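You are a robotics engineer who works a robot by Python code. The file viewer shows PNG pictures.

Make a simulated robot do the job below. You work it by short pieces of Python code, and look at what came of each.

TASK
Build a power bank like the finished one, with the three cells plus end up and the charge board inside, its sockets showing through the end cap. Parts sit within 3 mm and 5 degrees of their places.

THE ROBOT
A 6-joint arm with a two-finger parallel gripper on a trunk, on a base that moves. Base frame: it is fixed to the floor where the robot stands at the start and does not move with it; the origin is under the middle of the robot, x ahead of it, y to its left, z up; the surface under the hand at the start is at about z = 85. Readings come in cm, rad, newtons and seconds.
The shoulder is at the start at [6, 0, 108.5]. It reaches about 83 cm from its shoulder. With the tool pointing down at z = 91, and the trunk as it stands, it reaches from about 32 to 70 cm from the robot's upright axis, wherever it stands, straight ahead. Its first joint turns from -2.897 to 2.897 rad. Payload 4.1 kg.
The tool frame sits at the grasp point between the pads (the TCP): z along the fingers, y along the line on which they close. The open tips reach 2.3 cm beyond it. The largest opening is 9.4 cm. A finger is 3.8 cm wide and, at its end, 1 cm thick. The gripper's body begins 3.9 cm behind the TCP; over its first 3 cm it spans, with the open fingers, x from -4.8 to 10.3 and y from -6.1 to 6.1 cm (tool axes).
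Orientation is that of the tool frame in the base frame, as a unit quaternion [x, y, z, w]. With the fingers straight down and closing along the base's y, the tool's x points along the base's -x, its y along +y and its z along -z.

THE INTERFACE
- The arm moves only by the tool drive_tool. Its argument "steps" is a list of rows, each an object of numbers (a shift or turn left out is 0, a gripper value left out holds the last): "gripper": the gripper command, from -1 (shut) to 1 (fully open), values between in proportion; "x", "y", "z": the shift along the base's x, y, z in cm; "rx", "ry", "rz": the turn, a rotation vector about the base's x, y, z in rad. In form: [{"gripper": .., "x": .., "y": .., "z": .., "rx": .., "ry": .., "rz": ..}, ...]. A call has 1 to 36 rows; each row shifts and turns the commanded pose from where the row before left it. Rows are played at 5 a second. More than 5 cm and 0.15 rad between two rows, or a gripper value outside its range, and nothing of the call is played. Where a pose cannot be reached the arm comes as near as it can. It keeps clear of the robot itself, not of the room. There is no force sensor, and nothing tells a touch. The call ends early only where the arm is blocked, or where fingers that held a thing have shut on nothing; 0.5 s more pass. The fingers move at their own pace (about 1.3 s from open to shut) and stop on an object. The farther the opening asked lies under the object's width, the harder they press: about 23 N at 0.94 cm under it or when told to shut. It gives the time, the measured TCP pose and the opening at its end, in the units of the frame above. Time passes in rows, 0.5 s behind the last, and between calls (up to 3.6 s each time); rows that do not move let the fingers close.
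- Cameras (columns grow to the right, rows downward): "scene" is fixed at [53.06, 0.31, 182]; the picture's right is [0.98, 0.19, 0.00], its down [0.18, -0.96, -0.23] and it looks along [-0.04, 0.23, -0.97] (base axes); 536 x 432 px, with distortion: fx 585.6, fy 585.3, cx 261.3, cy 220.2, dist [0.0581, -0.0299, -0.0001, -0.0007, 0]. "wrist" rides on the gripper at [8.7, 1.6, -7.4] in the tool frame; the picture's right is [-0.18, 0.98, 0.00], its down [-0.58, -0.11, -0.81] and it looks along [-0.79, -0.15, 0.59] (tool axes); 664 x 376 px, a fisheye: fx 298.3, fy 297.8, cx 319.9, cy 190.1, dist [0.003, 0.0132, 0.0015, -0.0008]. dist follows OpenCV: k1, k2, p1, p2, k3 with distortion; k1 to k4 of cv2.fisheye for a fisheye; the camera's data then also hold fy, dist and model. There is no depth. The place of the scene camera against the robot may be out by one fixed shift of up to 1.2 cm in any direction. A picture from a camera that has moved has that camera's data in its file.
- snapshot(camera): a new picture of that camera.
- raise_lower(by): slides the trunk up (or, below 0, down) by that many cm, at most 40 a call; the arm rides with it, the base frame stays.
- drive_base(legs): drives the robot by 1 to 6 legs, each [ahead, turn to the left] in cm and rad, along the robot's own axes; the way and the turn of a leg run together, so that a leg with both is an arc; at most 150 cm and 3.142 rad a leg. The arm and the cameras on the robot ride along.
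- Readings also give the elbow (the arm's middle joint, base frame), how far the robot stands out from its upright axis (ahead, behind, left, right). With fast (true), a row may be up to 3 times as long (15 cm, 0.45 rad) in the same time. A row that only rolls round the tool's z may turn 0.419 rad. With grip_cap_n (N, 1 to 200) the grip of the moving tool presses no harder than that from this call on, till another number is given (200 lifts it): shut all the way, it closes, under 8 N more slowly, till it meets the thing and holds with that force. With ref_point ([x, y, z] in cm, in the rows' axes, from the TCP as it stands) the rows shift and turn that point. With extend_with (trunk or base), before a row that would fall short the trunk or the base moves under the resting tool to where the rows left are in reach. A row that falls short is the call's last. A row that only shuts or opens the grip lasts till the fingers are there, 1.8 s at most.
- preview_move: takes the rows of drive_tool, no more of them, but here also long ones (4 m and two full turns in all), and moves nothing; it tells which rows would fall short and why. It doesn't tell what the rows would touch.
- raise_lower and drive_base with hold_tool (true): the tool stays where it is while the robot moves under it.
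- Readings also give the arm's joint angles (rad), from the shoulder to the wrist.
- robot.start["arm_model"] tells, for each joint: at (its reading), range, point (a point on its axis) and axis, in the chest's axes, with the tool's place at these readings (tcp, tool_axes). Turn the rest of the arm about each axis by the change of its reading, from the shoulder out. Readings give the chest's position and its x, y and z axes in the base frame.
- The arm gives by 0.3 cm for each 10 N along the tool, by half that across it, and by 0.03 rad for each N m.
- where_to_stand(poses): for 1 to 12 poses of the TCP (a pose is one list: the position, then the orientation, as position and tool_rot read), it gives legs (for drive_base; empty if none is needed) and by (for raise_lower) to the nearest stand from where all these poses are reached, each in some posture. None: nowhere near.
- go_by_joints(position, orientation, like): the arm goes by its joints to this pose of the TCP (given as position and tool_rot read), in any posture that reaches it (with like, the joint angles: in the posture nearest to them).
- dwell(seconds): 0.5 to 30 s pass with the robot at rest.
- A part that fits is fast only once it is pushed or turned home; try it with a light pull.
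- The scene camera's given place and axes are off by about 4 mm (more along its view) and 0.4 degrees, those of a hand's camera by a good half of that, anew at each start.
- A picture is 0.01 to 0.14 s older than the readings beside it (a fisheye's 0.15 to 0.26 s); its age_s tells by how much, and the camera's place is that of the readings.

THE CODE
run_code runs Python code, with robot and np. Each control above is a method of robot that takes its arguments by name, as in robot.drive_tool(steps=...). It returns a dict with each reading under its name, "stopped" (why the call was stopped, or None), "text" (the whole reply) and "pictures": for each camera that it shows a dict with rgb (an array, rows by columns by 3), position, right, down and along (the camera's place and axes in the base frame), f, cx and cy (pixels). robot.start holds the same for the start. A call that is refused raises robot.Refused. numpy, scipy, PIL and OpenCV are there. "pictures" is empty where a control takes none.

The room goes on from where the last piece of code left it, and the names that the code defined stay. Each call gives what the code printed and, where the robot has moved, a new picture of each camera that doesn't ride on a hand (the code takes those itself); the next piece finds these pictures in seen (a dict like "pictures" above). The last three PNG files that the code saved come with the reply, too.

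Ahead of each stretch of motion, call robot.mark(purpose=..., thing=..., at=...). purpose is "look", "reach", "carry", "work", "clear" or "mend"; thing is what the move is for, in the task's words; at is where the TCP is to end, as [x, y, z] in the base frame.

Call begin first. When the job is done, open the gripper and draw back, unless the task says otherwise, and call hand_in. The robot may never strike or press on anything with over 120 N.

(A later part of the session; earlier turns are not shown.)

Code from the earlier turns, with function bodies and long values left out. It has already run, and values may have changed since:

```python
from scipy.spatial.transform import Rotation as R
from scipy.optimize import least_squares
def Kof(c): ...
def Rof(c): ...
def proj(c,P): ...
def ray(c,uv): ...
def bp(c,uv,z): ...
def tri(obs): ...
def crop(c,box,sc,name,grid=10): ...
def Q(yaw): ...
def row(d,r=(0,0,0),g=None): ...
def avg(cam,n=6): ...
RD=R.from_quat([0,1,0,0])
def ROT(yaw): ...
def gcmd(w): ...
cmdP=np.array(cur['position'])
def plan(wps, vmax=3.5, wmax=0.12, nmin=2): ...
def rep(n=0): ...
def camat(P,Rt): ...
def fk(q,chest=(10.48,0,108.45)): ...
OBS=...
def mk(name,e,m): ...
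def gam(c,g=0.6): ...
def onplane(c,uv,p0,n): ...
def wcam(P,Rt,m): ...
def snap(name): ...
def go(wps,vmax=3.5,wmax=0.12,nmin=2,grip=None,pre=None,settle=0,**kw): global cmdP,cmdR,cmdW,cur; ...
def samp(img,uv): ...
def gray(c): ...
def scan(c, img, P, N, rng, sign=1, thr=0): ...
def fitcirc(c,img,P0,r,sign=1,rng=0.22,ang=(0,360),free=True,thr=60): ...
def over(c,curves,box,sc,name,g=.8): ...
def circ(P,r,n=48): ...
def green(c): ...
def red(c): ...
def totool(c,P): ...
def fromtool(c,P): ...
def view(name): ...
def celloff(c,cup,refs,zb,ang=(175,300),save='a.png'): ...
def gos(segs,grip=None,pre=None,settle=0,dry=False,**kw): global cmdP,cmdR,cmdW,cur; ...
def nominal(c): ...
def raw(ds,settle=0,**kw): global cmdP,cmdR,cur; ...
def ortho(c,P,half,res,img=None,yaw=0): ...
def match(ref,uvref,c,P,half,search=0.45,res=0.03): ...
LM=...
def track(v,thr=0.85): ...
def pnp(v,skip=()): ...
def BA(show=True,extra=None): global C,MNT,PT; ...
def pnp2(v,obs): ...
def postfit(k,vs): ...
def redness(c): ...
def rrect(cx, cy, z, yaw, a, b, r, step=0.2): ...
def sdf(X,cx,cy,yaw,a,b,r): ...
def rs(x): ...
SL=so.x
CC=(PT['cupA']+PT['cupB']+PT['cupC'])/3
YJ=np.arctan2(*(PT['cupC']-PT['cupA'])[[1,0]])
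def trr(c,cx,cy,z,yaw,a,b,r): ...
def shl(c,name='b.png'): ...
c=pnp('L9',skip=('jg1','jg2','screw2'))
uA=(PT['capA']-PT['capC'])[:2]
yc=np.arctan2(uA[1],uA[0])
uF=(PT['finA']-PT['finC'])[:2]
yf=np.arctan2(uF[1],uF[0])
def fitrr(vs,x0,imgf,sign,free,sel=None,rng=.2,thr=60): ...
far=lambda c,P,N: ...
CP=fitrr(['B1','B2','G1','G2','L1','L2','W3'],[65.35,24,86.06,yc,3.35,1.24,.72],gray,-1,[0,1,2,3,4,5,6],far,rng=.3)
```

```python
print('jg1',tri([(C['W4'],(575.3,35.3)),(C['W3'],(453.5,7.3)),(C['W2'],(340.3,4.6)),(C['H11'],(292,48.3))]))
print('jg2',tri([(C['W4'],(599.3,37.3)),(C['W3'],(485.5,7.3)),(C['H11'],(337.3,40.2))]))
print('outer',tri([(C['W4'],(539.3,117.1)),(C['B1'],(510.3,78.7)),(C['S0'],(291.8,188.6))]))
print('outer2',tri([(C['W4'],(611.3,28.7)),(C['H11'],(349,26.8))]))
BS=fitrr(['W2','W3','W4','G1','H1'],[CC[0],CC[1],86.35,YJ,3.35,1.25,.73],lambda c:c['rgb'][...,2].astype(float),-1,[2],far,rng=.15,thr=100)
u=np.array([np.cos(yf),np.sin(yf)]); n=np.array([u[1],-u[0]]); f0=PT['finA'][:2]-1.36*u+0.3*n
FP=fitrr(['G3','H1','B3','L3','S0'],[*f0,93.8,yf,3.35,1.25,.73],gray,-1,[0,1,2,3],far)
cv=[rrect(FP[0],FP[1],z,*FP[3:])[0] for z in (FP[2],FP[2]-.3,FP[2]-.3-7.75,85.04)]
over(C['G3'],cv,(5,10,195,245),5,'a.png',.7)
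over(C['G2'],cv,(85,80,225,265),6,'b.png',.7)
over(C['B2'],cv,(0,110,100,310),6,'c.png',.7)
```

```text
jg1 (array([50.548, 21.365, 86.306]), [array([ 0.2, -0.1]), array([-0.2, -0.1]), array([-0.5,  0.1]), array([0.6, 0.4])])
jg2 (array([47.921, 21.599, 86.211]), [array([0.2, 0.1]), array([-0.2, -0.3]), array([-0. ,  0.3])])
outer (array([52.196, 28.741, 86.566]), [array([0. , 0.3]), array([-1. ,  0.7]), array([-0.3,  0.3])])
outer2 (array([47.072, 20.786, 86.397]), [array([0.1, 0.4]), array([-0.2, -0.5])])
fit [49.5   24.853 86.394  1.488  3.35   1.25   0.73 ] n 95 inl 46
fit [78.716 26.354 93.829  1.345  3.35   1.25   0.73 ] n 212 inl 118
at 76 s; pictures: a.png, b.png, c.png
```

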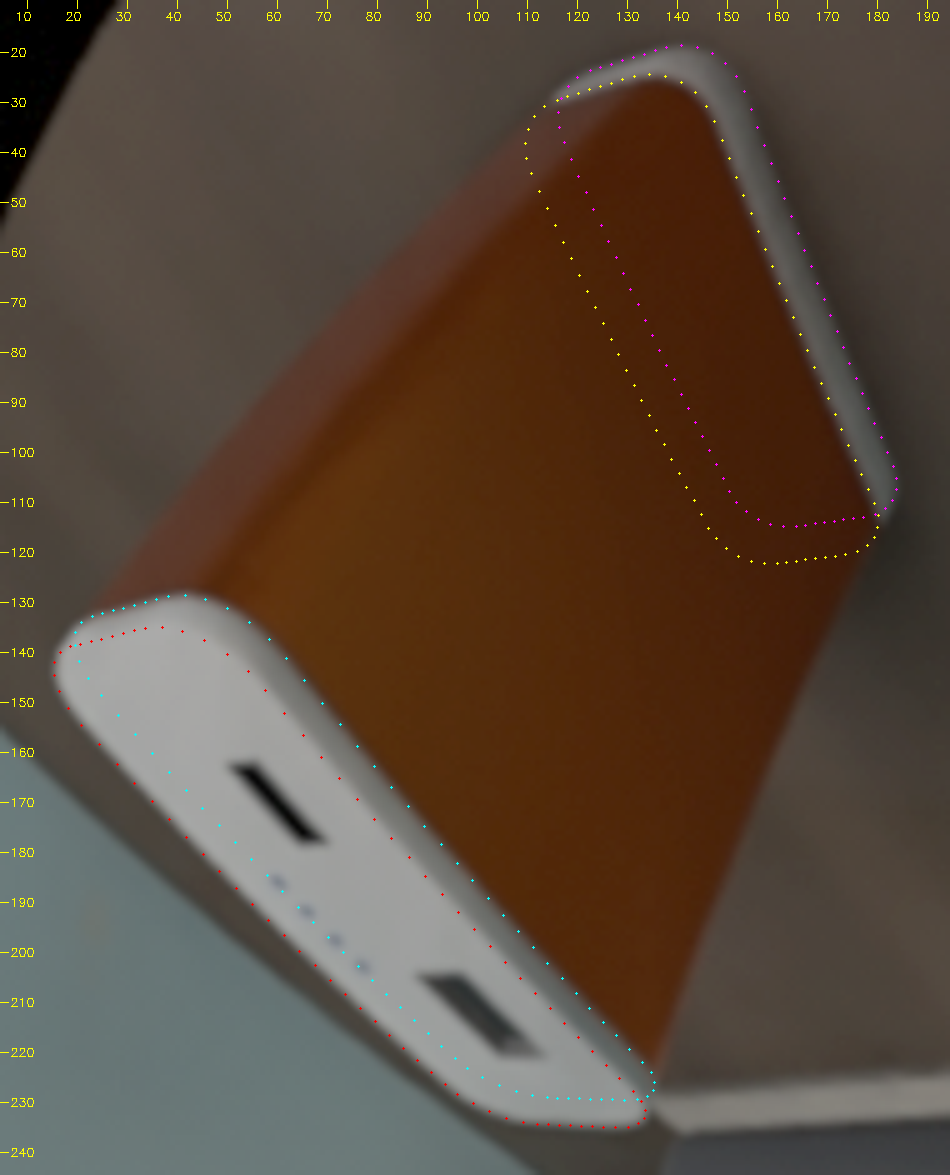

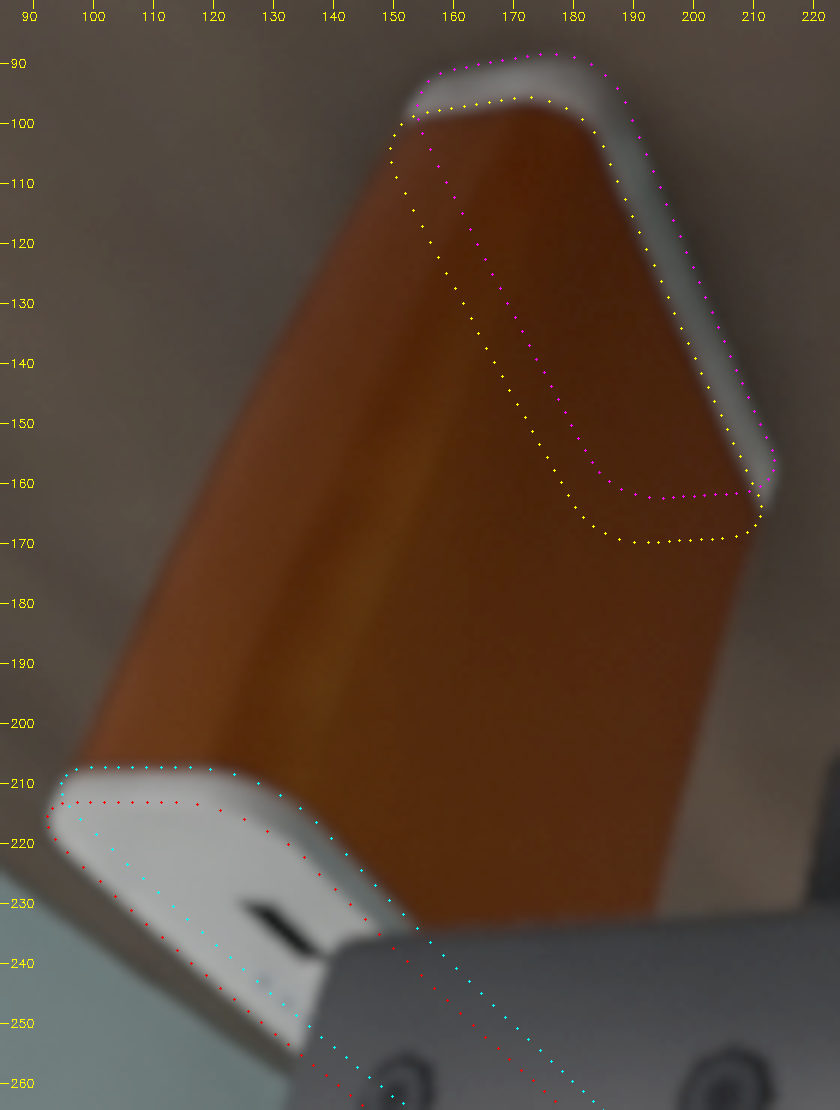

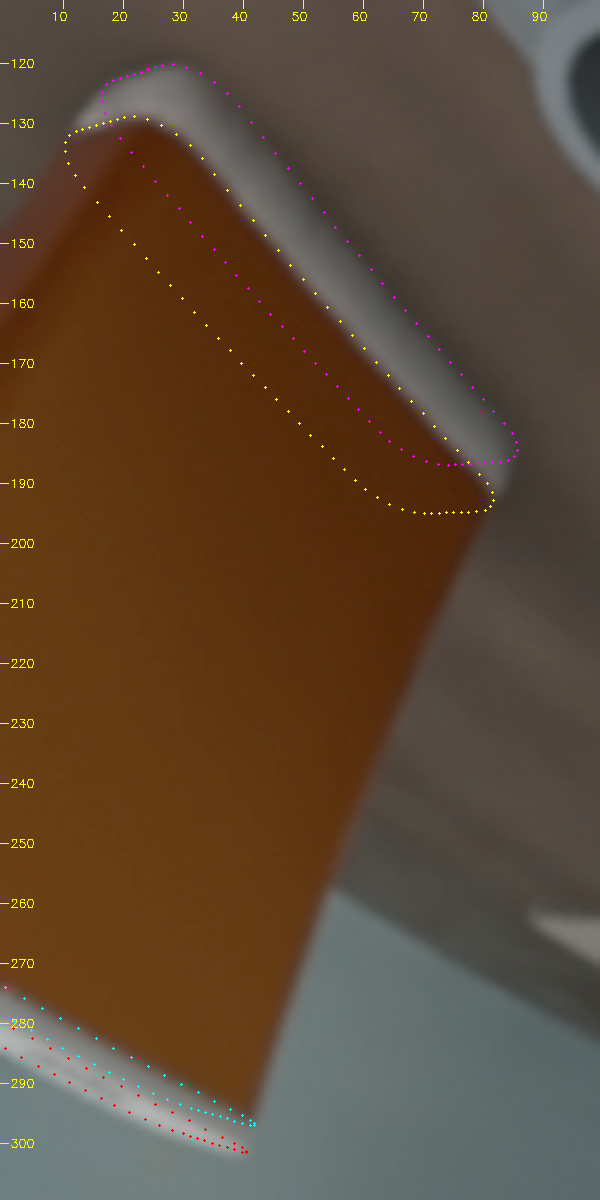

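```python
def slv(c):
    # sleeve's place in the tool from its near top (inner) and bottom (outer) edges
    ct=wcam(np.zeros(3),R.identity(),MNT); ct['rgb']=c['rgb']; ys=np.linspace(-.45,.45,9); N=np.tile([1.,0,0],(9,1))
    sat=c['rgb'][...,0].astype(float)-c['rgb'][...,2]
    zt=-2.7; t1,_,_=scan(ct,red(c),np.c_[np.full(9,2.57),ys,np.full(9,zt)],N,.45,1); xt=2.57+np.median(t1)
    zb=5.05; t2,_,_=scan(ct,sat,np.c_[np.full(9,2.67),ys,np.full(9,zb)],N,.3,-1); xb=2.67+np.median(t2)
    o=ct['position']; kt=(xt-o[0])/(zt-o[2]); kb=(xb-o[0])/(zb-o[2])
    dz=(xb-xt-0.1)/(kt-kb); return np.array([xb+kb*dz-3.35,0,zb+dz])
for v in ('L3','L6','L7','L9'): print(v,slv(C[v]),fromtool(C[v],slv(C[v])))
robot.mark(purpose='work',thing='sleeve',at=[49.43,24.15,91.4])
raw([(0.02,0,0.5),(0,0,0.45),(0,0,0.2),(0,0,0),(-0.02,0,-0.4),(0,0,-0.55),(0,0,-0.5),(0,0,-0.3),(0,0,-0.1)],settle=1)
c=view('L10'); c=pnp('L10',skip=('jg1','jg2','screw2'))
def shl(c,name='b.png'):
    s_=slv(c)
    over(c,[trr(c,s_[0],0,s_[2],0,3.35,1.24,.72)[0],trr(c,s_[0],0,s_[2]-7.75,0,3.25,1.13,.61)[0],rrect(CC[0],CC[1],86.33,YJ,3.35,1.24,.72)[0]],(235,0,385,230),5,name,.7)
    print(s_,fromtool(c,s_),fromtool(c,s_)-CC,(c['Rt']*RD.inv()).as_euler('zyx'))
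shl(c)
```

```text
L3 [-0.635  0.     5.239] [49.471 24.939 93.729]
L6 [-0.668  0.     5.266] [49.481 24.803 87.322]
L7 [-0.717  0.     5.308] [49.607 24.913 86.329]
L9 [-0.684  0.     5.101] [49.427 24.833 86.689]
rows 10 stopped None cmd [49.412 24.086 91.4  ] meas [49.57, 24.11, 91.49] d [0.158 0.024 0.09 ] dR [0.003 0.    0.004] w 2.48 q [-0.632, 0.496, 0.0, 2.011, -0.002, 0.635, -0.86] trunk [-51.5, 7.5]
  fk [49.518 24.153 91.505]
pnp L10 [-0.012  0.015  0.014  0.001  0.    -0.   ] P [49.499 24.19  91.529] n 10 med 0.11 max 0.31
[-0.7    0.     5.114] [49.554 24.889 86.414] [ 0.054  0.036 -1.696] [ 1.494 -0.     0.   ]
at 78 s; pictures: scene, b.png
```

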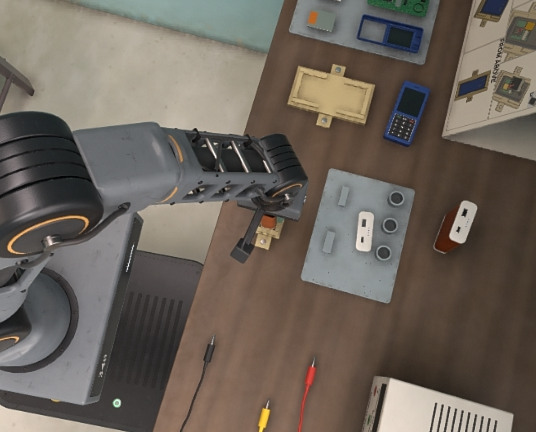

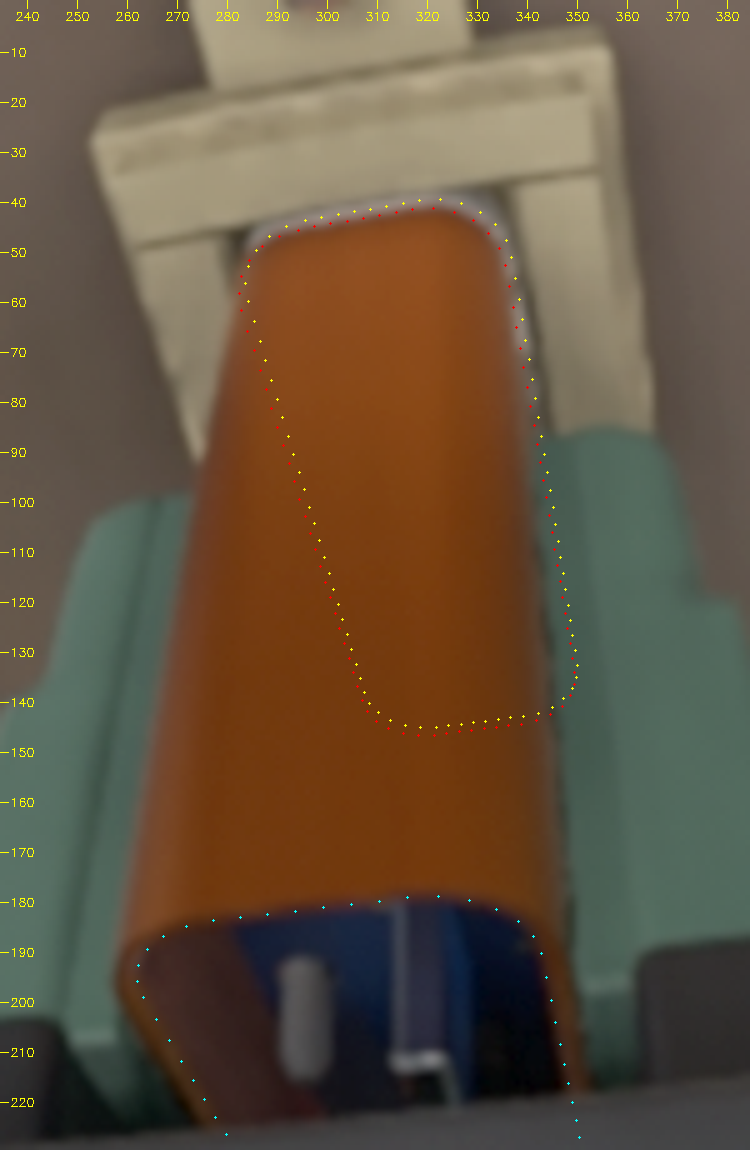

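```python
raw([(-0.05,-0.03,-0.25),(-0.03,0,-0.2)],settle=1)
c=view('L11'); c=pnp('L11',skip=('jg1','jg2','screw2'))
shl(c,'a.png')
raw([(0.07,0.02,0.45),(0.05,0.01,0.35),(0,0,0.2)],settle=1)
c=view('L12'); c=pnp('L12',skip=('jg1','jg2','screw2'))
shl(c,'b.png')
```

```text
rows 3 stopped None cmd [49.332 24.056 90.95 ] meas [49.54, 24.12, 91.47] d [0.208 0.064 0.52 ] dR [ 0.001 -0.004  0.004] w 2.48 q [-0.634, 0.496, 0.0, 2.012, -0.003, 0.63, -0.859] trunk [-51.5, 7.5]
  fk [49.512 24.238 91.482]
pnp L11 [-0.011 -0.026  0.001  0.002  0.    -0.001] P [49.483 24.185 91.504] n 10 med 0.11 max 0.32
[-0.7    0.     5.114] [49.556 24.893 86.391] [ 0.056  0.039 -1.72 ] [ 1.494 -0.004  0.002]
rows 4 stopped None cmd [49.452 24.086 91.95 ] meas [49.46, 24.15, 91.82] d [ 0.008  0.064 -0.13 ] dR [-0.001 -0.001  0.004] w 2.48 q [-0.632, 0.489, 0.0, 2.012, -0.007, 0.644, -0.857] trunk [-51.5, 7.5]
  fk [49.482 24.061 91.769]
pnp L12 [ 0.018  0.044 -0.065  0.002  0.    -0.001] P [49.481 24.137 91.725] n 9 med 0.09 max 0.34
[-0.7    0.     5.114] [49.534 24.82  86.609] [ 0.033 -0.033 -1.502] [ 1.494  0.    -0.003]
at 80 s; pictures: scene, a.png, b.png
```

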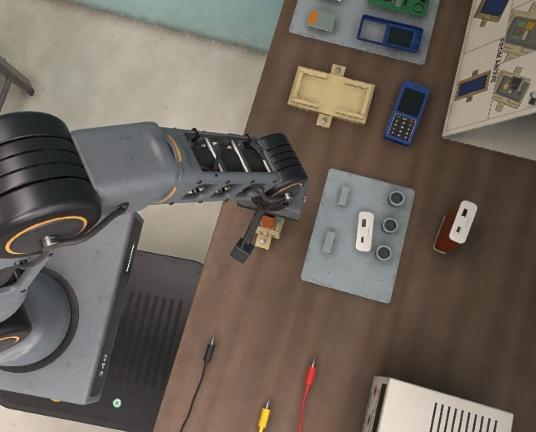

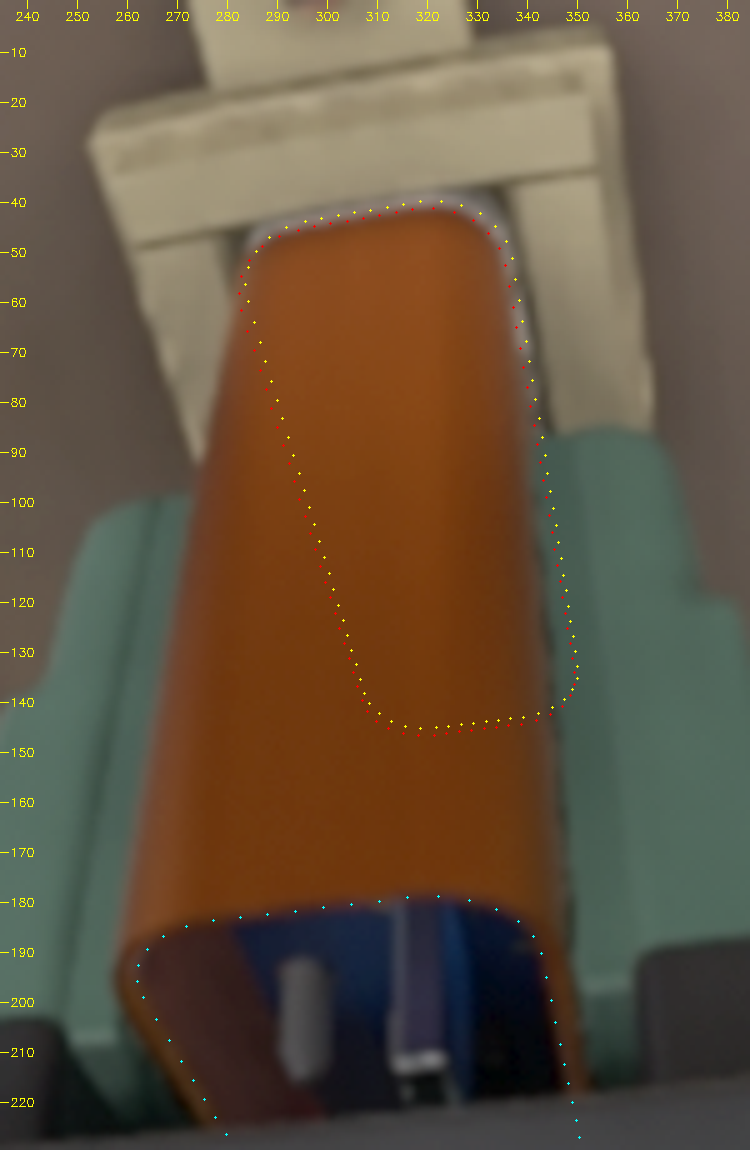

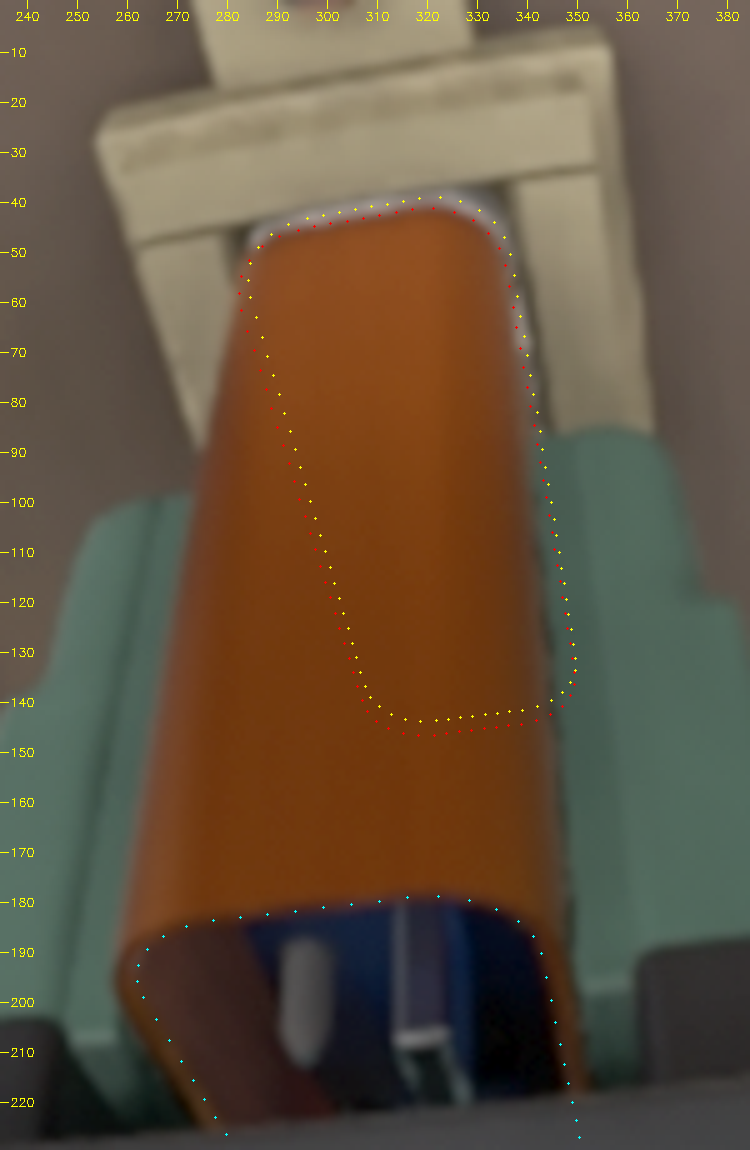

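```python
raw([(-0.05,-0.01,-0.3),(0,0,-0.25)])
robot.mark(purpose='clear',thing='sleeve',at=[49.45,24.1,97.4])
go([(cmdP+[0.05,0,6.1],None,None)],vmax=2.5,pre=3.8)
c=view('R5'); c=pnp('R5',skip=('jg1','jg2','screw2'))
over(c,[rrect(CC[0],CC[1],94.1,YJ,3.3,1.19,.67)[0]],(255,30,375,180),8,'b.png',.7)
ct=wcam(np.zeros(3),R.identity(),MNT)
for uv in ((361,93),(364.5,105),(367.5,119),(374,121),(258.5,104),(254,120)): print(onplane(ct,uv,(1.86,0,0),(1,0,0)))
for k in ('h2','h3'): print(fitcirc(C['B1'],gray(C['B1']),PT[k],1.2,-1,rng=.15,thr=30))
```

```text
rows 2 stopped None cmd [49.402 24.076 91.4  ] meas [49.39, 24.03, 91.61] d [-0.012 -0.046  0.21 ] dR [ 0.002 -0.001  0.004] w 2.48 q [-0.634, 0.492, 0.0, 2.016, -0.003, 0.63, -0.859] trunk [-51.5, 7.5]
  fk [49.429 24.177 91.554]
rows 5 stopped None cmd [49.452 24.076 97.5  ] meas [49.62, 24.09, 97.39] d [ 0.168  0.014 -0.11 ] dR [ 0.002 -0.001  0.004] w 3.84 q [-0.63, 0.361, 0.0, 1.995, -0.003, 0.782, -0.862] trunk [-51.5, 7.5]
  fk [49.529 24.039 97.427]
pnp R5 [-0.007 -0.001 -0.172 -0.     0.001  0.   ] P [49.512 24.073 97.242] n 10 med 0.14 max 0.28
[1.86  2.034 1.74 ]
[1.86  2.082 0.992]
[1.86  2.098 0.22 ]
[1.86  2.299 0.081]
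[ 1.86  -1.979  2.087]
[ 1.86  -2.008  1.104]
(array([69.148, 25.582, 86.982]), np.float64(1.260870993081865), 48)
(array([68.741, 20.8  , 86.958]), np.float64(1.265251034498899), 41)
at 83 s; pictures: scene, b.png
```

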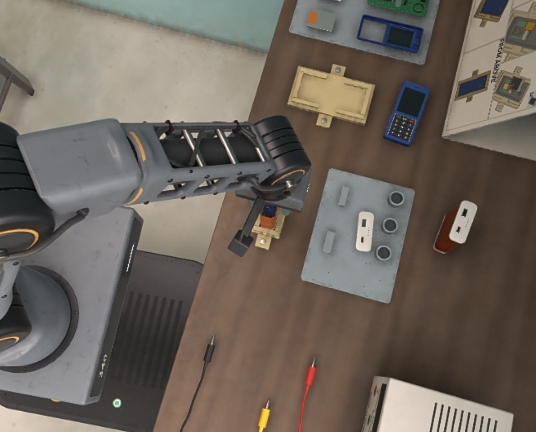

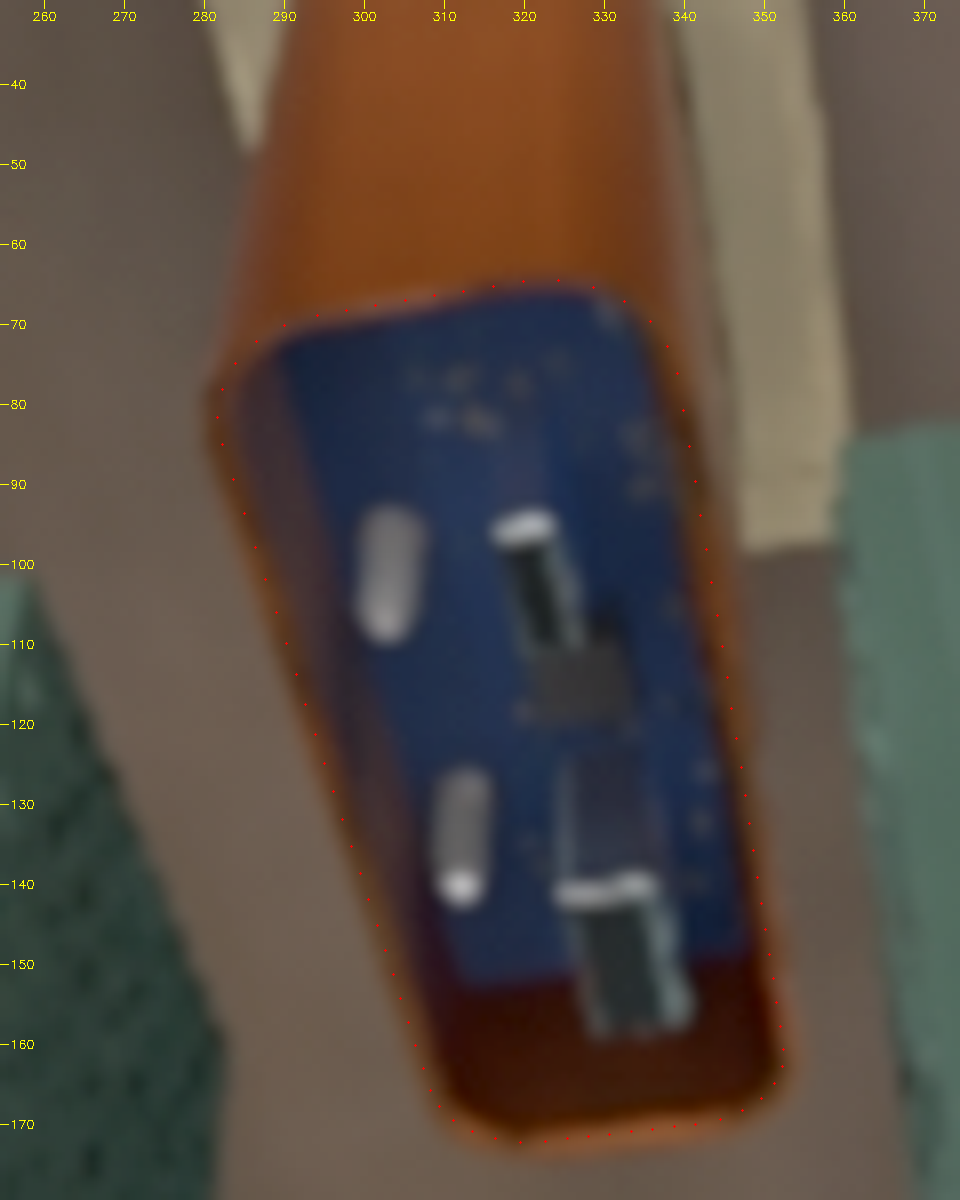

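```python
SC=bp(c,(320,95.4),94.33); SA=bp(c,(330.4,140.6),94.33)
rim=np.array([bp(c,u,94.1) for u in [(306,67.2),(295,69.3),(281.3,82),(290.5,112),(300.5,143),(307.5,163.5),(314,172),(335,171.7),(348,169.8),(352.6,161),(348,132),(342,94)]])
so=least_squares(lambda x:sdf(rim,*x,3.3,1.19,.67),[CC[0],CC[1],YJ]); ST=so.x; print(ST,so.fun)
uu=np.array([np.cos(ST[2]),np.sin(ST[2])]); nn=np.array([uu[1],-uu[0]])
for P_ in (SC,SA): print((P_[:2]-ST[:2])@uu,(P_[:2]-ST[:2])@nn)
robot.mark(purpose='reach',thing='end cap',at=[65.3,24.04,88.0])
go([((57,24.05,97),None,None),((64.5,24.04,93),ROT(CP[3]),2.8),((65.28,24.02,89.8),None,None)],vmax=3,settle=1)
c=view('K1'); c=pnp('K1',skip=('jg1','jg2','screw2','blk','screwP'))
crop(gam(c,.8),(0,0,664,376),2,'a.png',50);
x=fitrr(['K1'],CP,gray,-1,[0,1,3],far); print(totool(c,x[:3]),(c['Rt']*RD.inv()).as_euler('zyx'))
over(c,[rrect(*x)[0]],(235,30,385,190),6,'b.png',.7)
```

```text
[49.516 24.914  1.493] [0.051 0.042 0.015 0.003 0.015 0.005 0.023 0.018 0.072 0.004 0.001 0.014]
-2.022237355577308 -0.30140664794958233
0.6871880635077996 -0.3033109119504865
rows 9 stopped None cmd [65.28 24.02 89.8 ] meas [65.35, 24.14, 89.67] d [ 0.07  0.12 -0.13] dR [-0.  0. -0.] w 2.74 q [-0.459, 0.866, 0.0, 1.393, -0.002, 0.883, -1.161] trunk [-51.5, 7.5]
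  fk [65.3   24.087 89.624]
pnp K1 [ 0.049  0.071  0.013  0.001  0.    -0.001] P [65.346 24.206 89.62 ] n 6 med 0.40 max 0.73
fit [65.324 24.056 86.042  1.619  3.353  1.257  0.731] n 43 inl 40
[0.147 0.029 3.578] [ 1.621  0.    -0.   ]
at 85 s; pictures: scene, a.png, b.png
```

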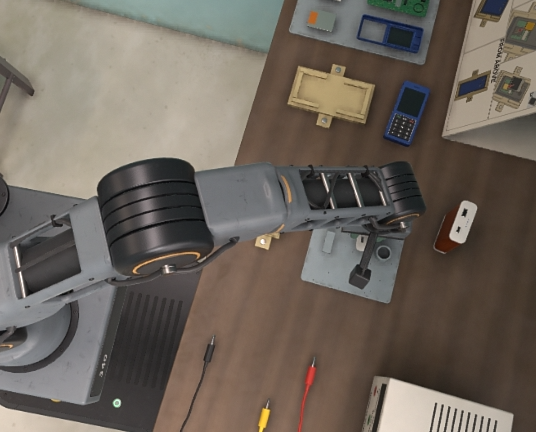

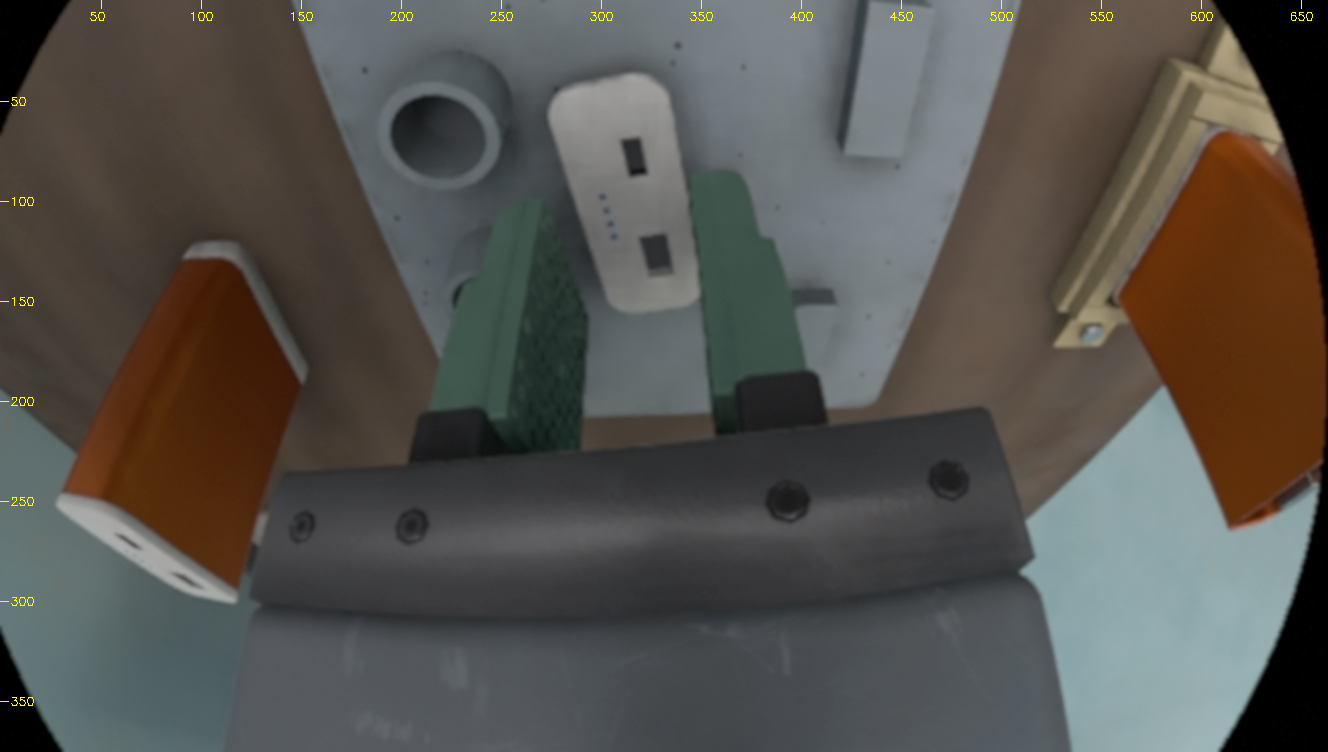

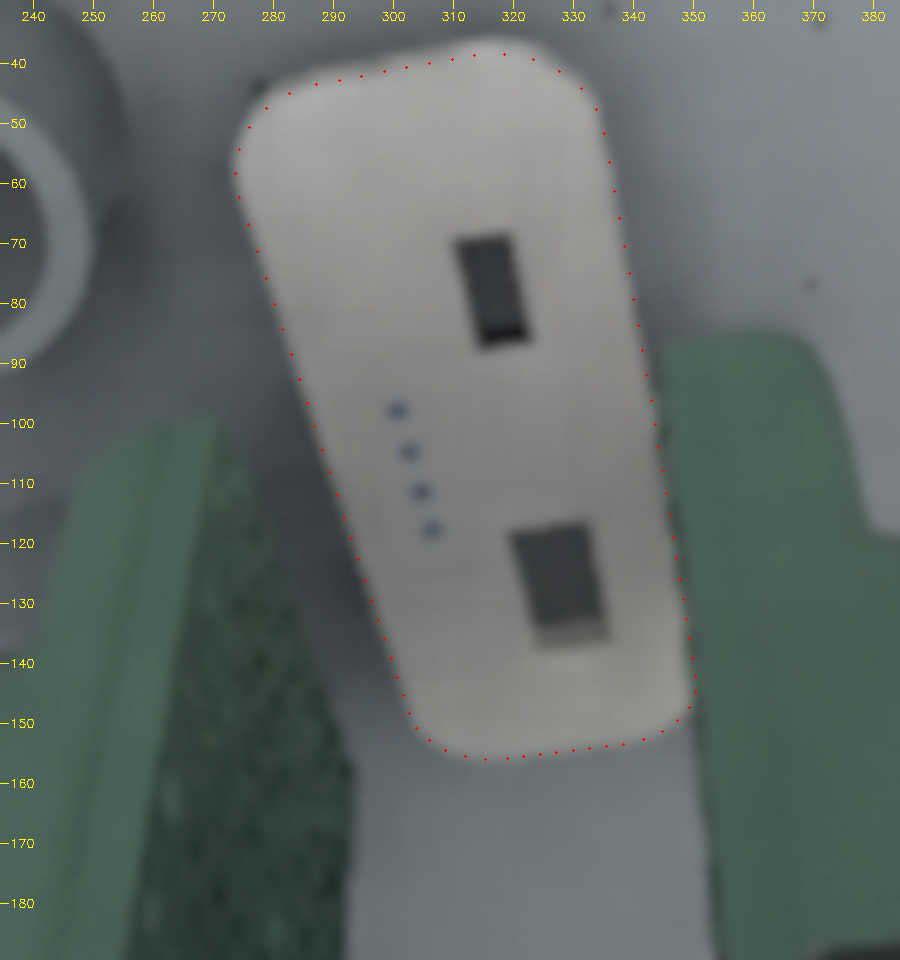

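```python
go([(cmdP+[-0.04,-0.05,-1.62],None,None)],vmax=1,grip=0)
c=view('K2'); c=pnp('K2',skip=('jg1','jg2','screw2','blk','screwP','capA','capC'))
x=fitrr(['K2'],CP,gray,-1,[0,1,3],far); print(totool(c,x[:3]),(c['Rt']*RD.inv()).as_euler('zyx'))
crop(gam(c,.8),(0,0,664,376),2,'a.png',50);
over(c,[rrect(*x)[0]],(235,30,385,190),6,'b.png',.7)
```

```text
rows 5 stopped None cmd [65.24 23.97 88.18] meas [65.31, 24.0, 88.01] d [ 0.07  0.03 -0.17] dR [-0.  0. -0.] w 2.45 q [-0.457, 0.899, 0.0, 1.391, -0.002, 0.853, -1.164] trunk [-51.5, 7.5]
  fk [65.307 23.97  87.884]
pnp K2 [ 0.039  0.032  0.013  0.001  0.001 -0.004] P [65.337 24.04  87.934] n 2 med 0.16 max 0.19
fit [65.324 24.118 86.042  1.616  3.353  1.257  0.731] n 42 inl 38
[-0.079  0.005  1.892] [ 1.618  0.002 -0.001]
at 86 s; pictures: scene, a.png, b.png
```

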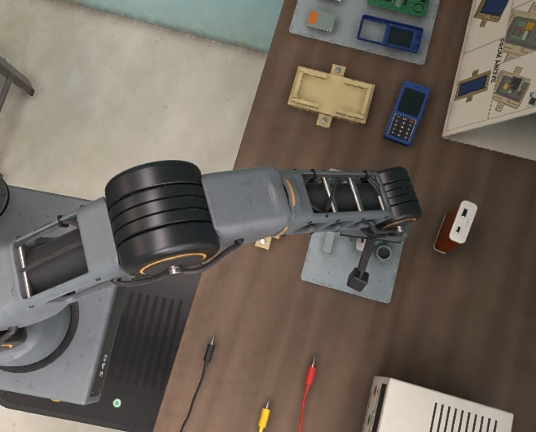

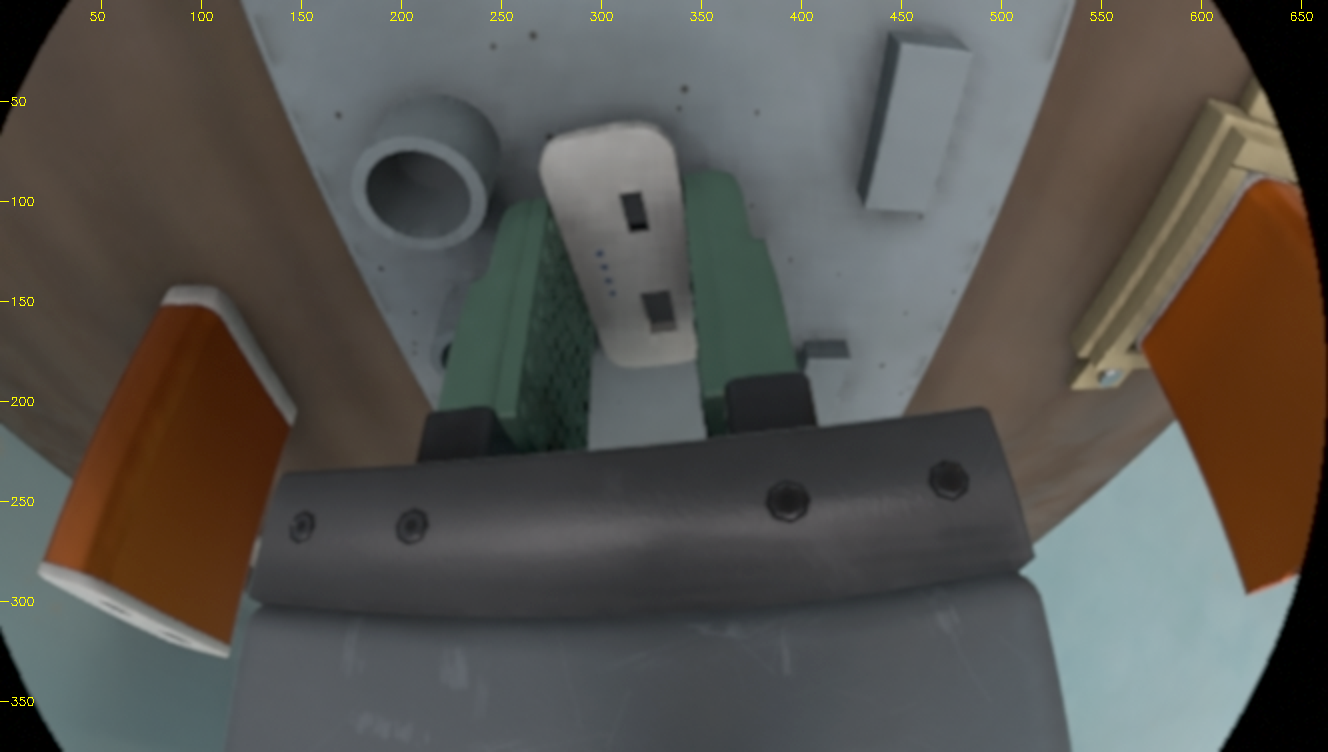

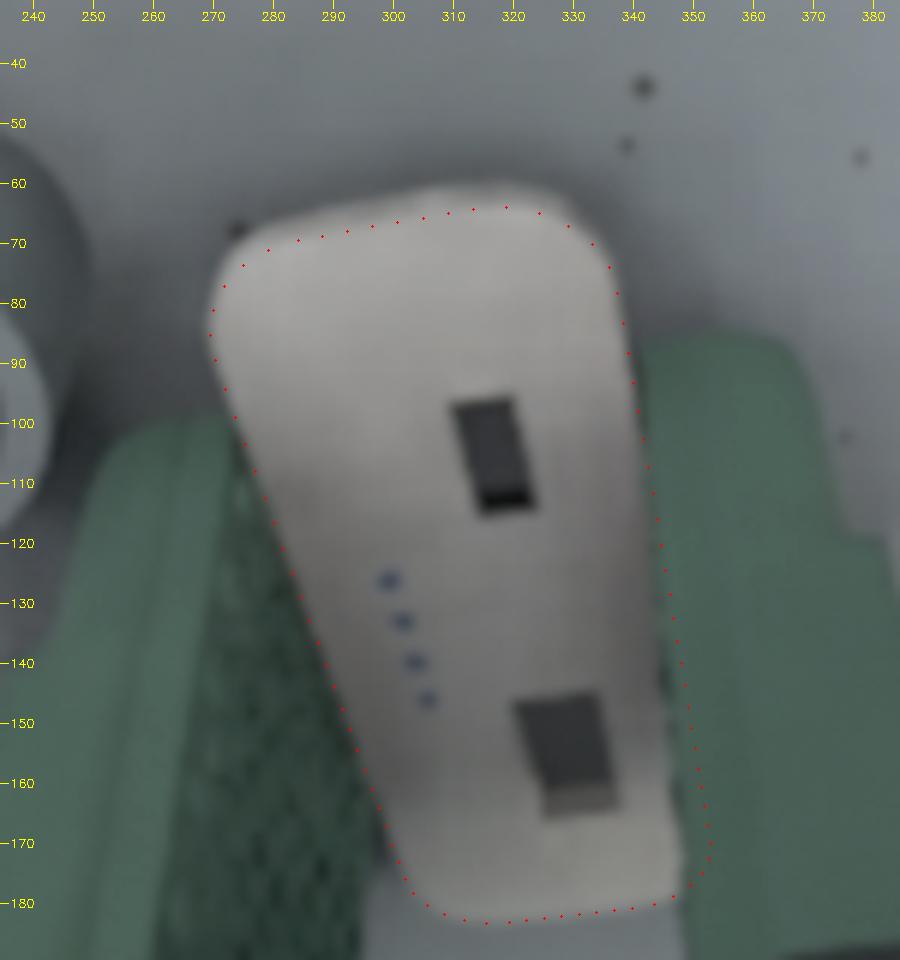

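```python
cv_=lambda L:np.array(L)/6-.5+[235,30]
k1=cv_([(451,238),(513,233),(534,344),(477,351),(508,531),(591,521),(612,643),(534,651),(398,411),(410,452),(421,492),(432,531)])
k2=cv_([(448,402),(515,396),(539,511),(477,518),(511,702),(599,691),(622,812),(541,820),(390,581),(403,622),(416,662),(428,700)])
x1=fitrr(['K1'],CP,gray,-1,[0,1,3],far)
Pk=totool(C['K1'],np.array([bp(C['K1'],u,x1[2]) for u in k1]))-totool(C['K1'],x1[:3]); print(Pk[:8])
so=least_squares(lambda e:(proj(ct,R.from_rotvec([0,0,e[3]]).apply(Pk)+e[:3])-k2).ravel(),[0,0,1.9,0]); print('by cap marks',so.x,so.fun.std())
ob={}
for i,(a,b) in enumerate([((338.5,22),(341.8,44)),((335.5,31),(339,53.8)),((371,32.5),(378,55.8)),((182,34.5),(168.5,57)),((369.7,77),(375.3,102.5))]):
    PT['t%d'%i]=bp(C['K1'],a,85.34); ob['t%d'%i]=b
PT['t5']=fitcirc(C['K1'],gray(C['K1']),PT['h3'],.98,thr=30)[0]; ob['t5']=proj(c,fitcirc(c,gray(c),PT['h3'],.98,thr=30)[0])
PT['t6']=bp(C['K1'],(545.3,166),85.62); ob['t6']=(554,188.3)
c=pnp2('K2',ob); x=fitrr(['K2'],CP,gray,-1,[0,1,3],far); print('by tray',totool(c,x[:3]))
KT=(totool(c,x[:3])+so.x[:3])/2; print(KT)
TG=np.array([49.513,24.885,94.40]); YT=1.491
t=TG-ROT(YT).apply(KT); print(t)
robot.mark(purpose='carry',thing='end cap',at=t.tolist())
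t=t+[-0.06,-0.08,0]
gos([([(cmdP+[0,0,2.2],None,None),((59,24.3,97),None,None),((52,24.7,98.8),ROT(YT+.02),None),((t[0],t[1],98.7),ROT(YT),None)],3.3),([((t[0],t[1],97.6),None,None)],1.5)],settle=1)
c=view('K3')
for k in ('capA','capC'): LM.pop(k)
c=pnp('K3',skip=('jg1','jg2','screw2'))
def shk(c,name='b.png'):
    over(c,[trr(c,*KT,0,3.35,1.255,.73)[0],rrect(*ST[:2],94.1,ST[2],3.35,1.24,.72)[0]],(245,20,375,195),6,name,.7)
    print('cap top',fromtool(c,KT),fromtool(c,KT)-TG,(c['Rt']*RD.inv()).as_euler('zyx'))
shk(c)
```

```text
fit [65.324 24.056 86.042  1.619  3.353  1.257  0.731] n 43 inl 40
[[ 1.994  0.09   0.001]
 [ 1.953  0.518  0.001]
 [ 0.995  0.492  0.001]
 [ 1.011  0.076  0.   ]
 [-0.732 -0.027 -0.   ]
 [-0.749  0.633 -0.   ]
 [-2.1    0.601 -0.001]
 [-2.073 -0.059 -0.001]]
by cap marks [-0.028  0.015  1.844 -0.002] 0.13562952376803977
pnp K2 [ 0.054  0.023 -0.046 -0.    -0.001  0.001] [65.353 24.031 87.875] {'t0': 0.21, 't1': 0.47, 't2': 0.19, 't3': 0.21, 't4': 0.45, 't5': 0.16, 't6': 0.34}
fit [65.329 24.026 86.042  1.623  3.353  1.257  0.731] n 41 inl 39
by tray [0.    0.024 1.833]
[-0.014  0.02   1.839]
[49.532 24.869 96.239]
rows 12 stopped None cmd [49.472 24.789 97.6  ] meas [49.44, 24.78, 97.39] d [-0.032 -0.009 -0.21 ] dR [-0.003 -0.006  0.001] w 2.43 q [-0.646, 0.374, 0.0, 1.977, -0.005, 0.791, -0.841] trunk [-51.5, 7.5]
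  fk [49.472 24.784 97.369]
pnp K3 [ 0.036  0.02   0.164  0.001  0.001 -0.001] P [49.476 24.822 97.557] n 9 med 0.18 max 0.32
cap top [49.462 24.833 95.719] [-0.051 -0.052  1.319] [ 1.489 -0.002 -0.002]
at 89 s; pictures: scene, b.png
```

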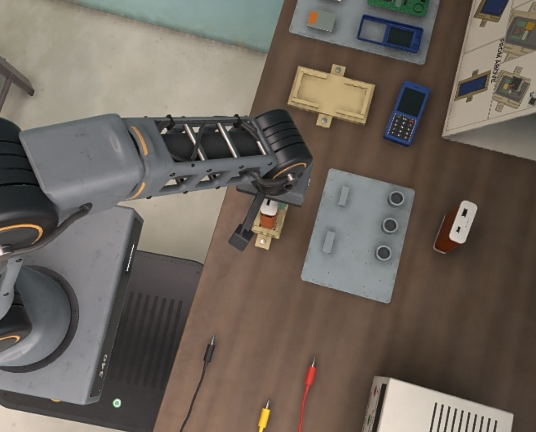

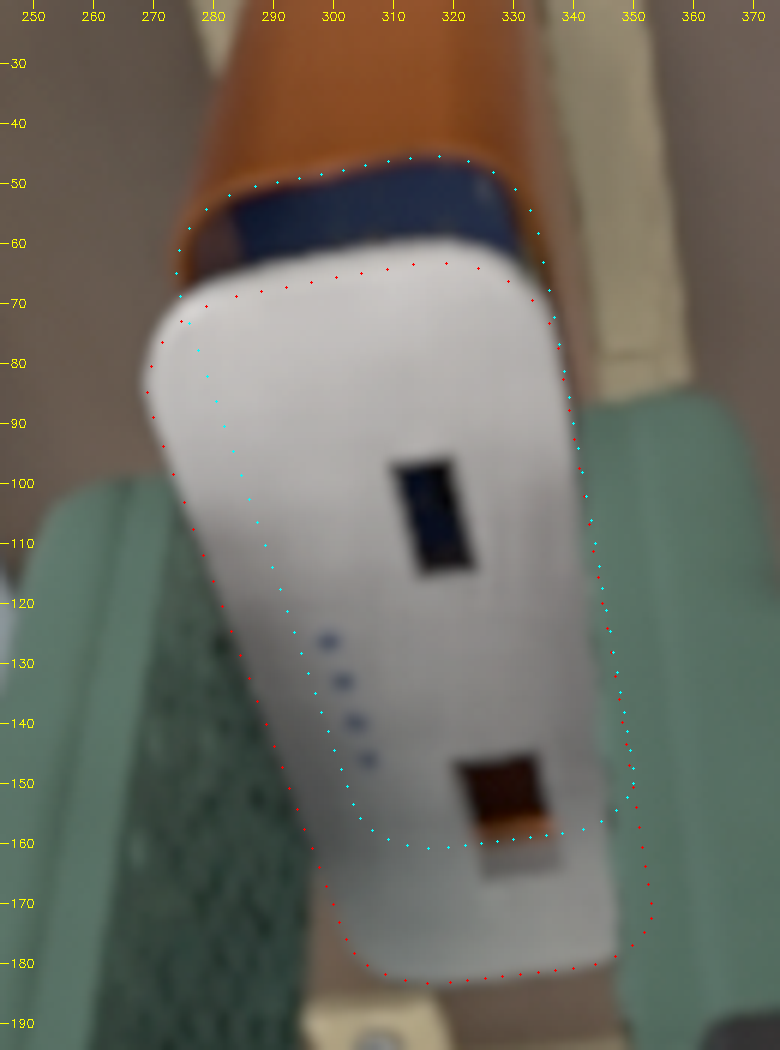

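```python
for i in range(7): OBS['K1']['t%d'%i]=tuple(proj(C['K1'],PT['t%d'%i]))
cv=[rrect(*ST[:2],94.1,ST[2],3.35,1.24,.72)[0],rrect(*ST[:2],86.36,ST[2],3.35,1.24,.72)[0]]
over(C['K1'],cv,(545,55,664,275),5,'a.png',.8)
def inner(v,x0,sel=None,free=[0,1,3]):
    return fitrr([v],x0,red,1,free,sel,rng=.25,thr=80)
print('L1'); xi=inner('L1',[*SL[:4],3.25,1.13,.61],None,[0,1,3,4,5])
print('R5'); a_=inner('R5',[*ST[:2],94.1,ST[2],xi[4],xi[5],.61],None,[0,1,2,3]); a_=inner('R5',[*ST[:2],94.1,ST[2],xi[4],xi[5],.61])
print('K3'); b_=inner('K3',a_,lambda c,P,N:(N[:,1]<-.2),[0,1])
over(C['K3'],[rrect(*b_)[0]],(260,30,350,90),12,'b.png',.7)
```

```text
L1
fit [65.92  14.638 93.085 -0.053  3.189  1.117  0.61 ] n 84 inl 49
R5
fit [49.45  24.744 94.201  1.494  3.189  1.117  0.61 ] n 82 inl 57
fit [49.477 24.852 94.1    1.496  3.189  1.117  0.61 ] n 84 inl 44
K3
fit [49.445 24.773 94.1    1.496  3.189  1.117  0.61 ] n 17 inl 14
at 89 s; pictures: a.png, b.png
```

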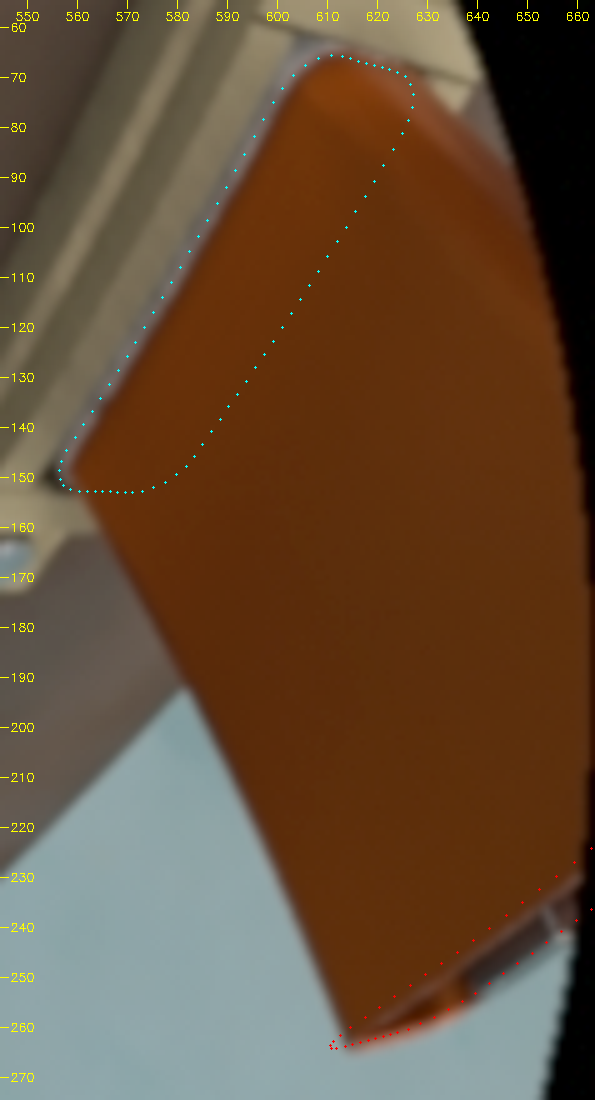

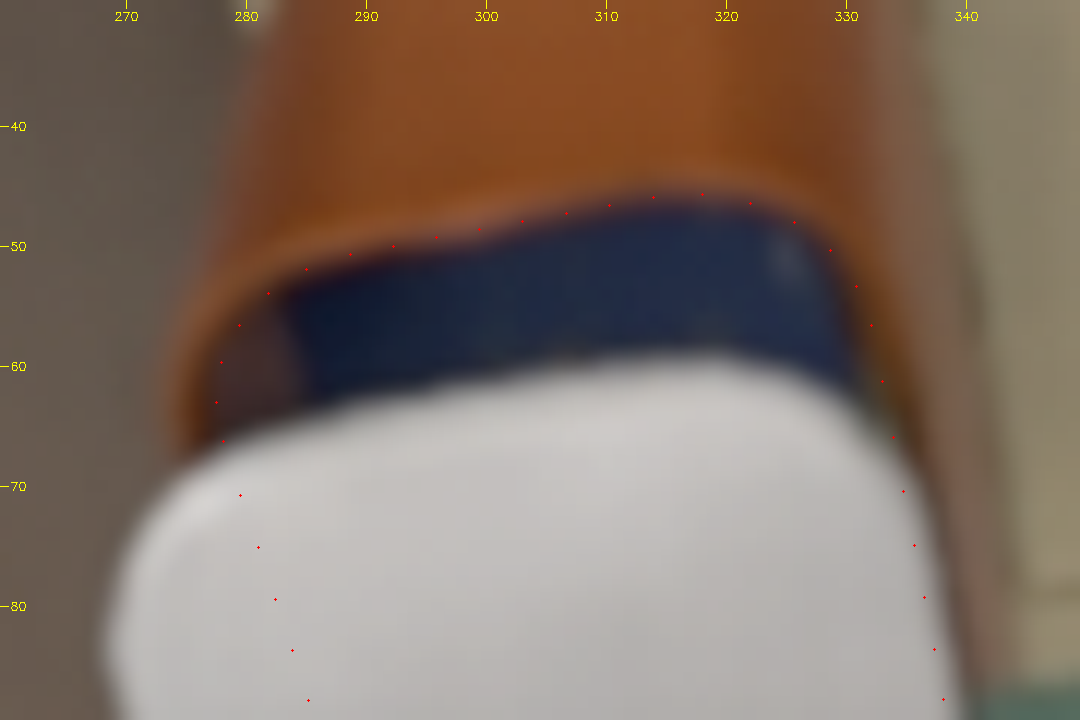

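```python
TG=np.array([49.50,24.81,94.40]); ST=np.array([49.50,24.81,1.493])
raw([(0.035,-0.02,-0.25,0,0,0.003),(0,0,-0.3),(0,0,-0.2)],settle=1)
c=view('K4'); c=pnp('K4',skip=('jg1','jg2','screw2'))
shk(c)
```

```text
rows 4 stopped None cmd [49.507 24.769 96.85 ] meas [49.49, 24.82, 96.64] d [-0.017  0.051 -0.21 ] dR [-0.003 -0.006 -0.002] w 2.43 q [-0.646, 0.389, 0.0, 1.979, -0.005, 0.771, -0.841] trunk [-51.5, 7.5]
  fk [49.555 24.848 96.697]
pnp K4 [-0.014 -0.027  0.063  0.     0.001 -0.   ] P [49.504 24.866 96.756] n 9 med 0.13 max 0.26
cap top [49.49  24.879 94.918] [-0.01   0.069  0.518] [ 1.49  -0.003 -0.001]
at 90 s; pictures: scene, b.png
```

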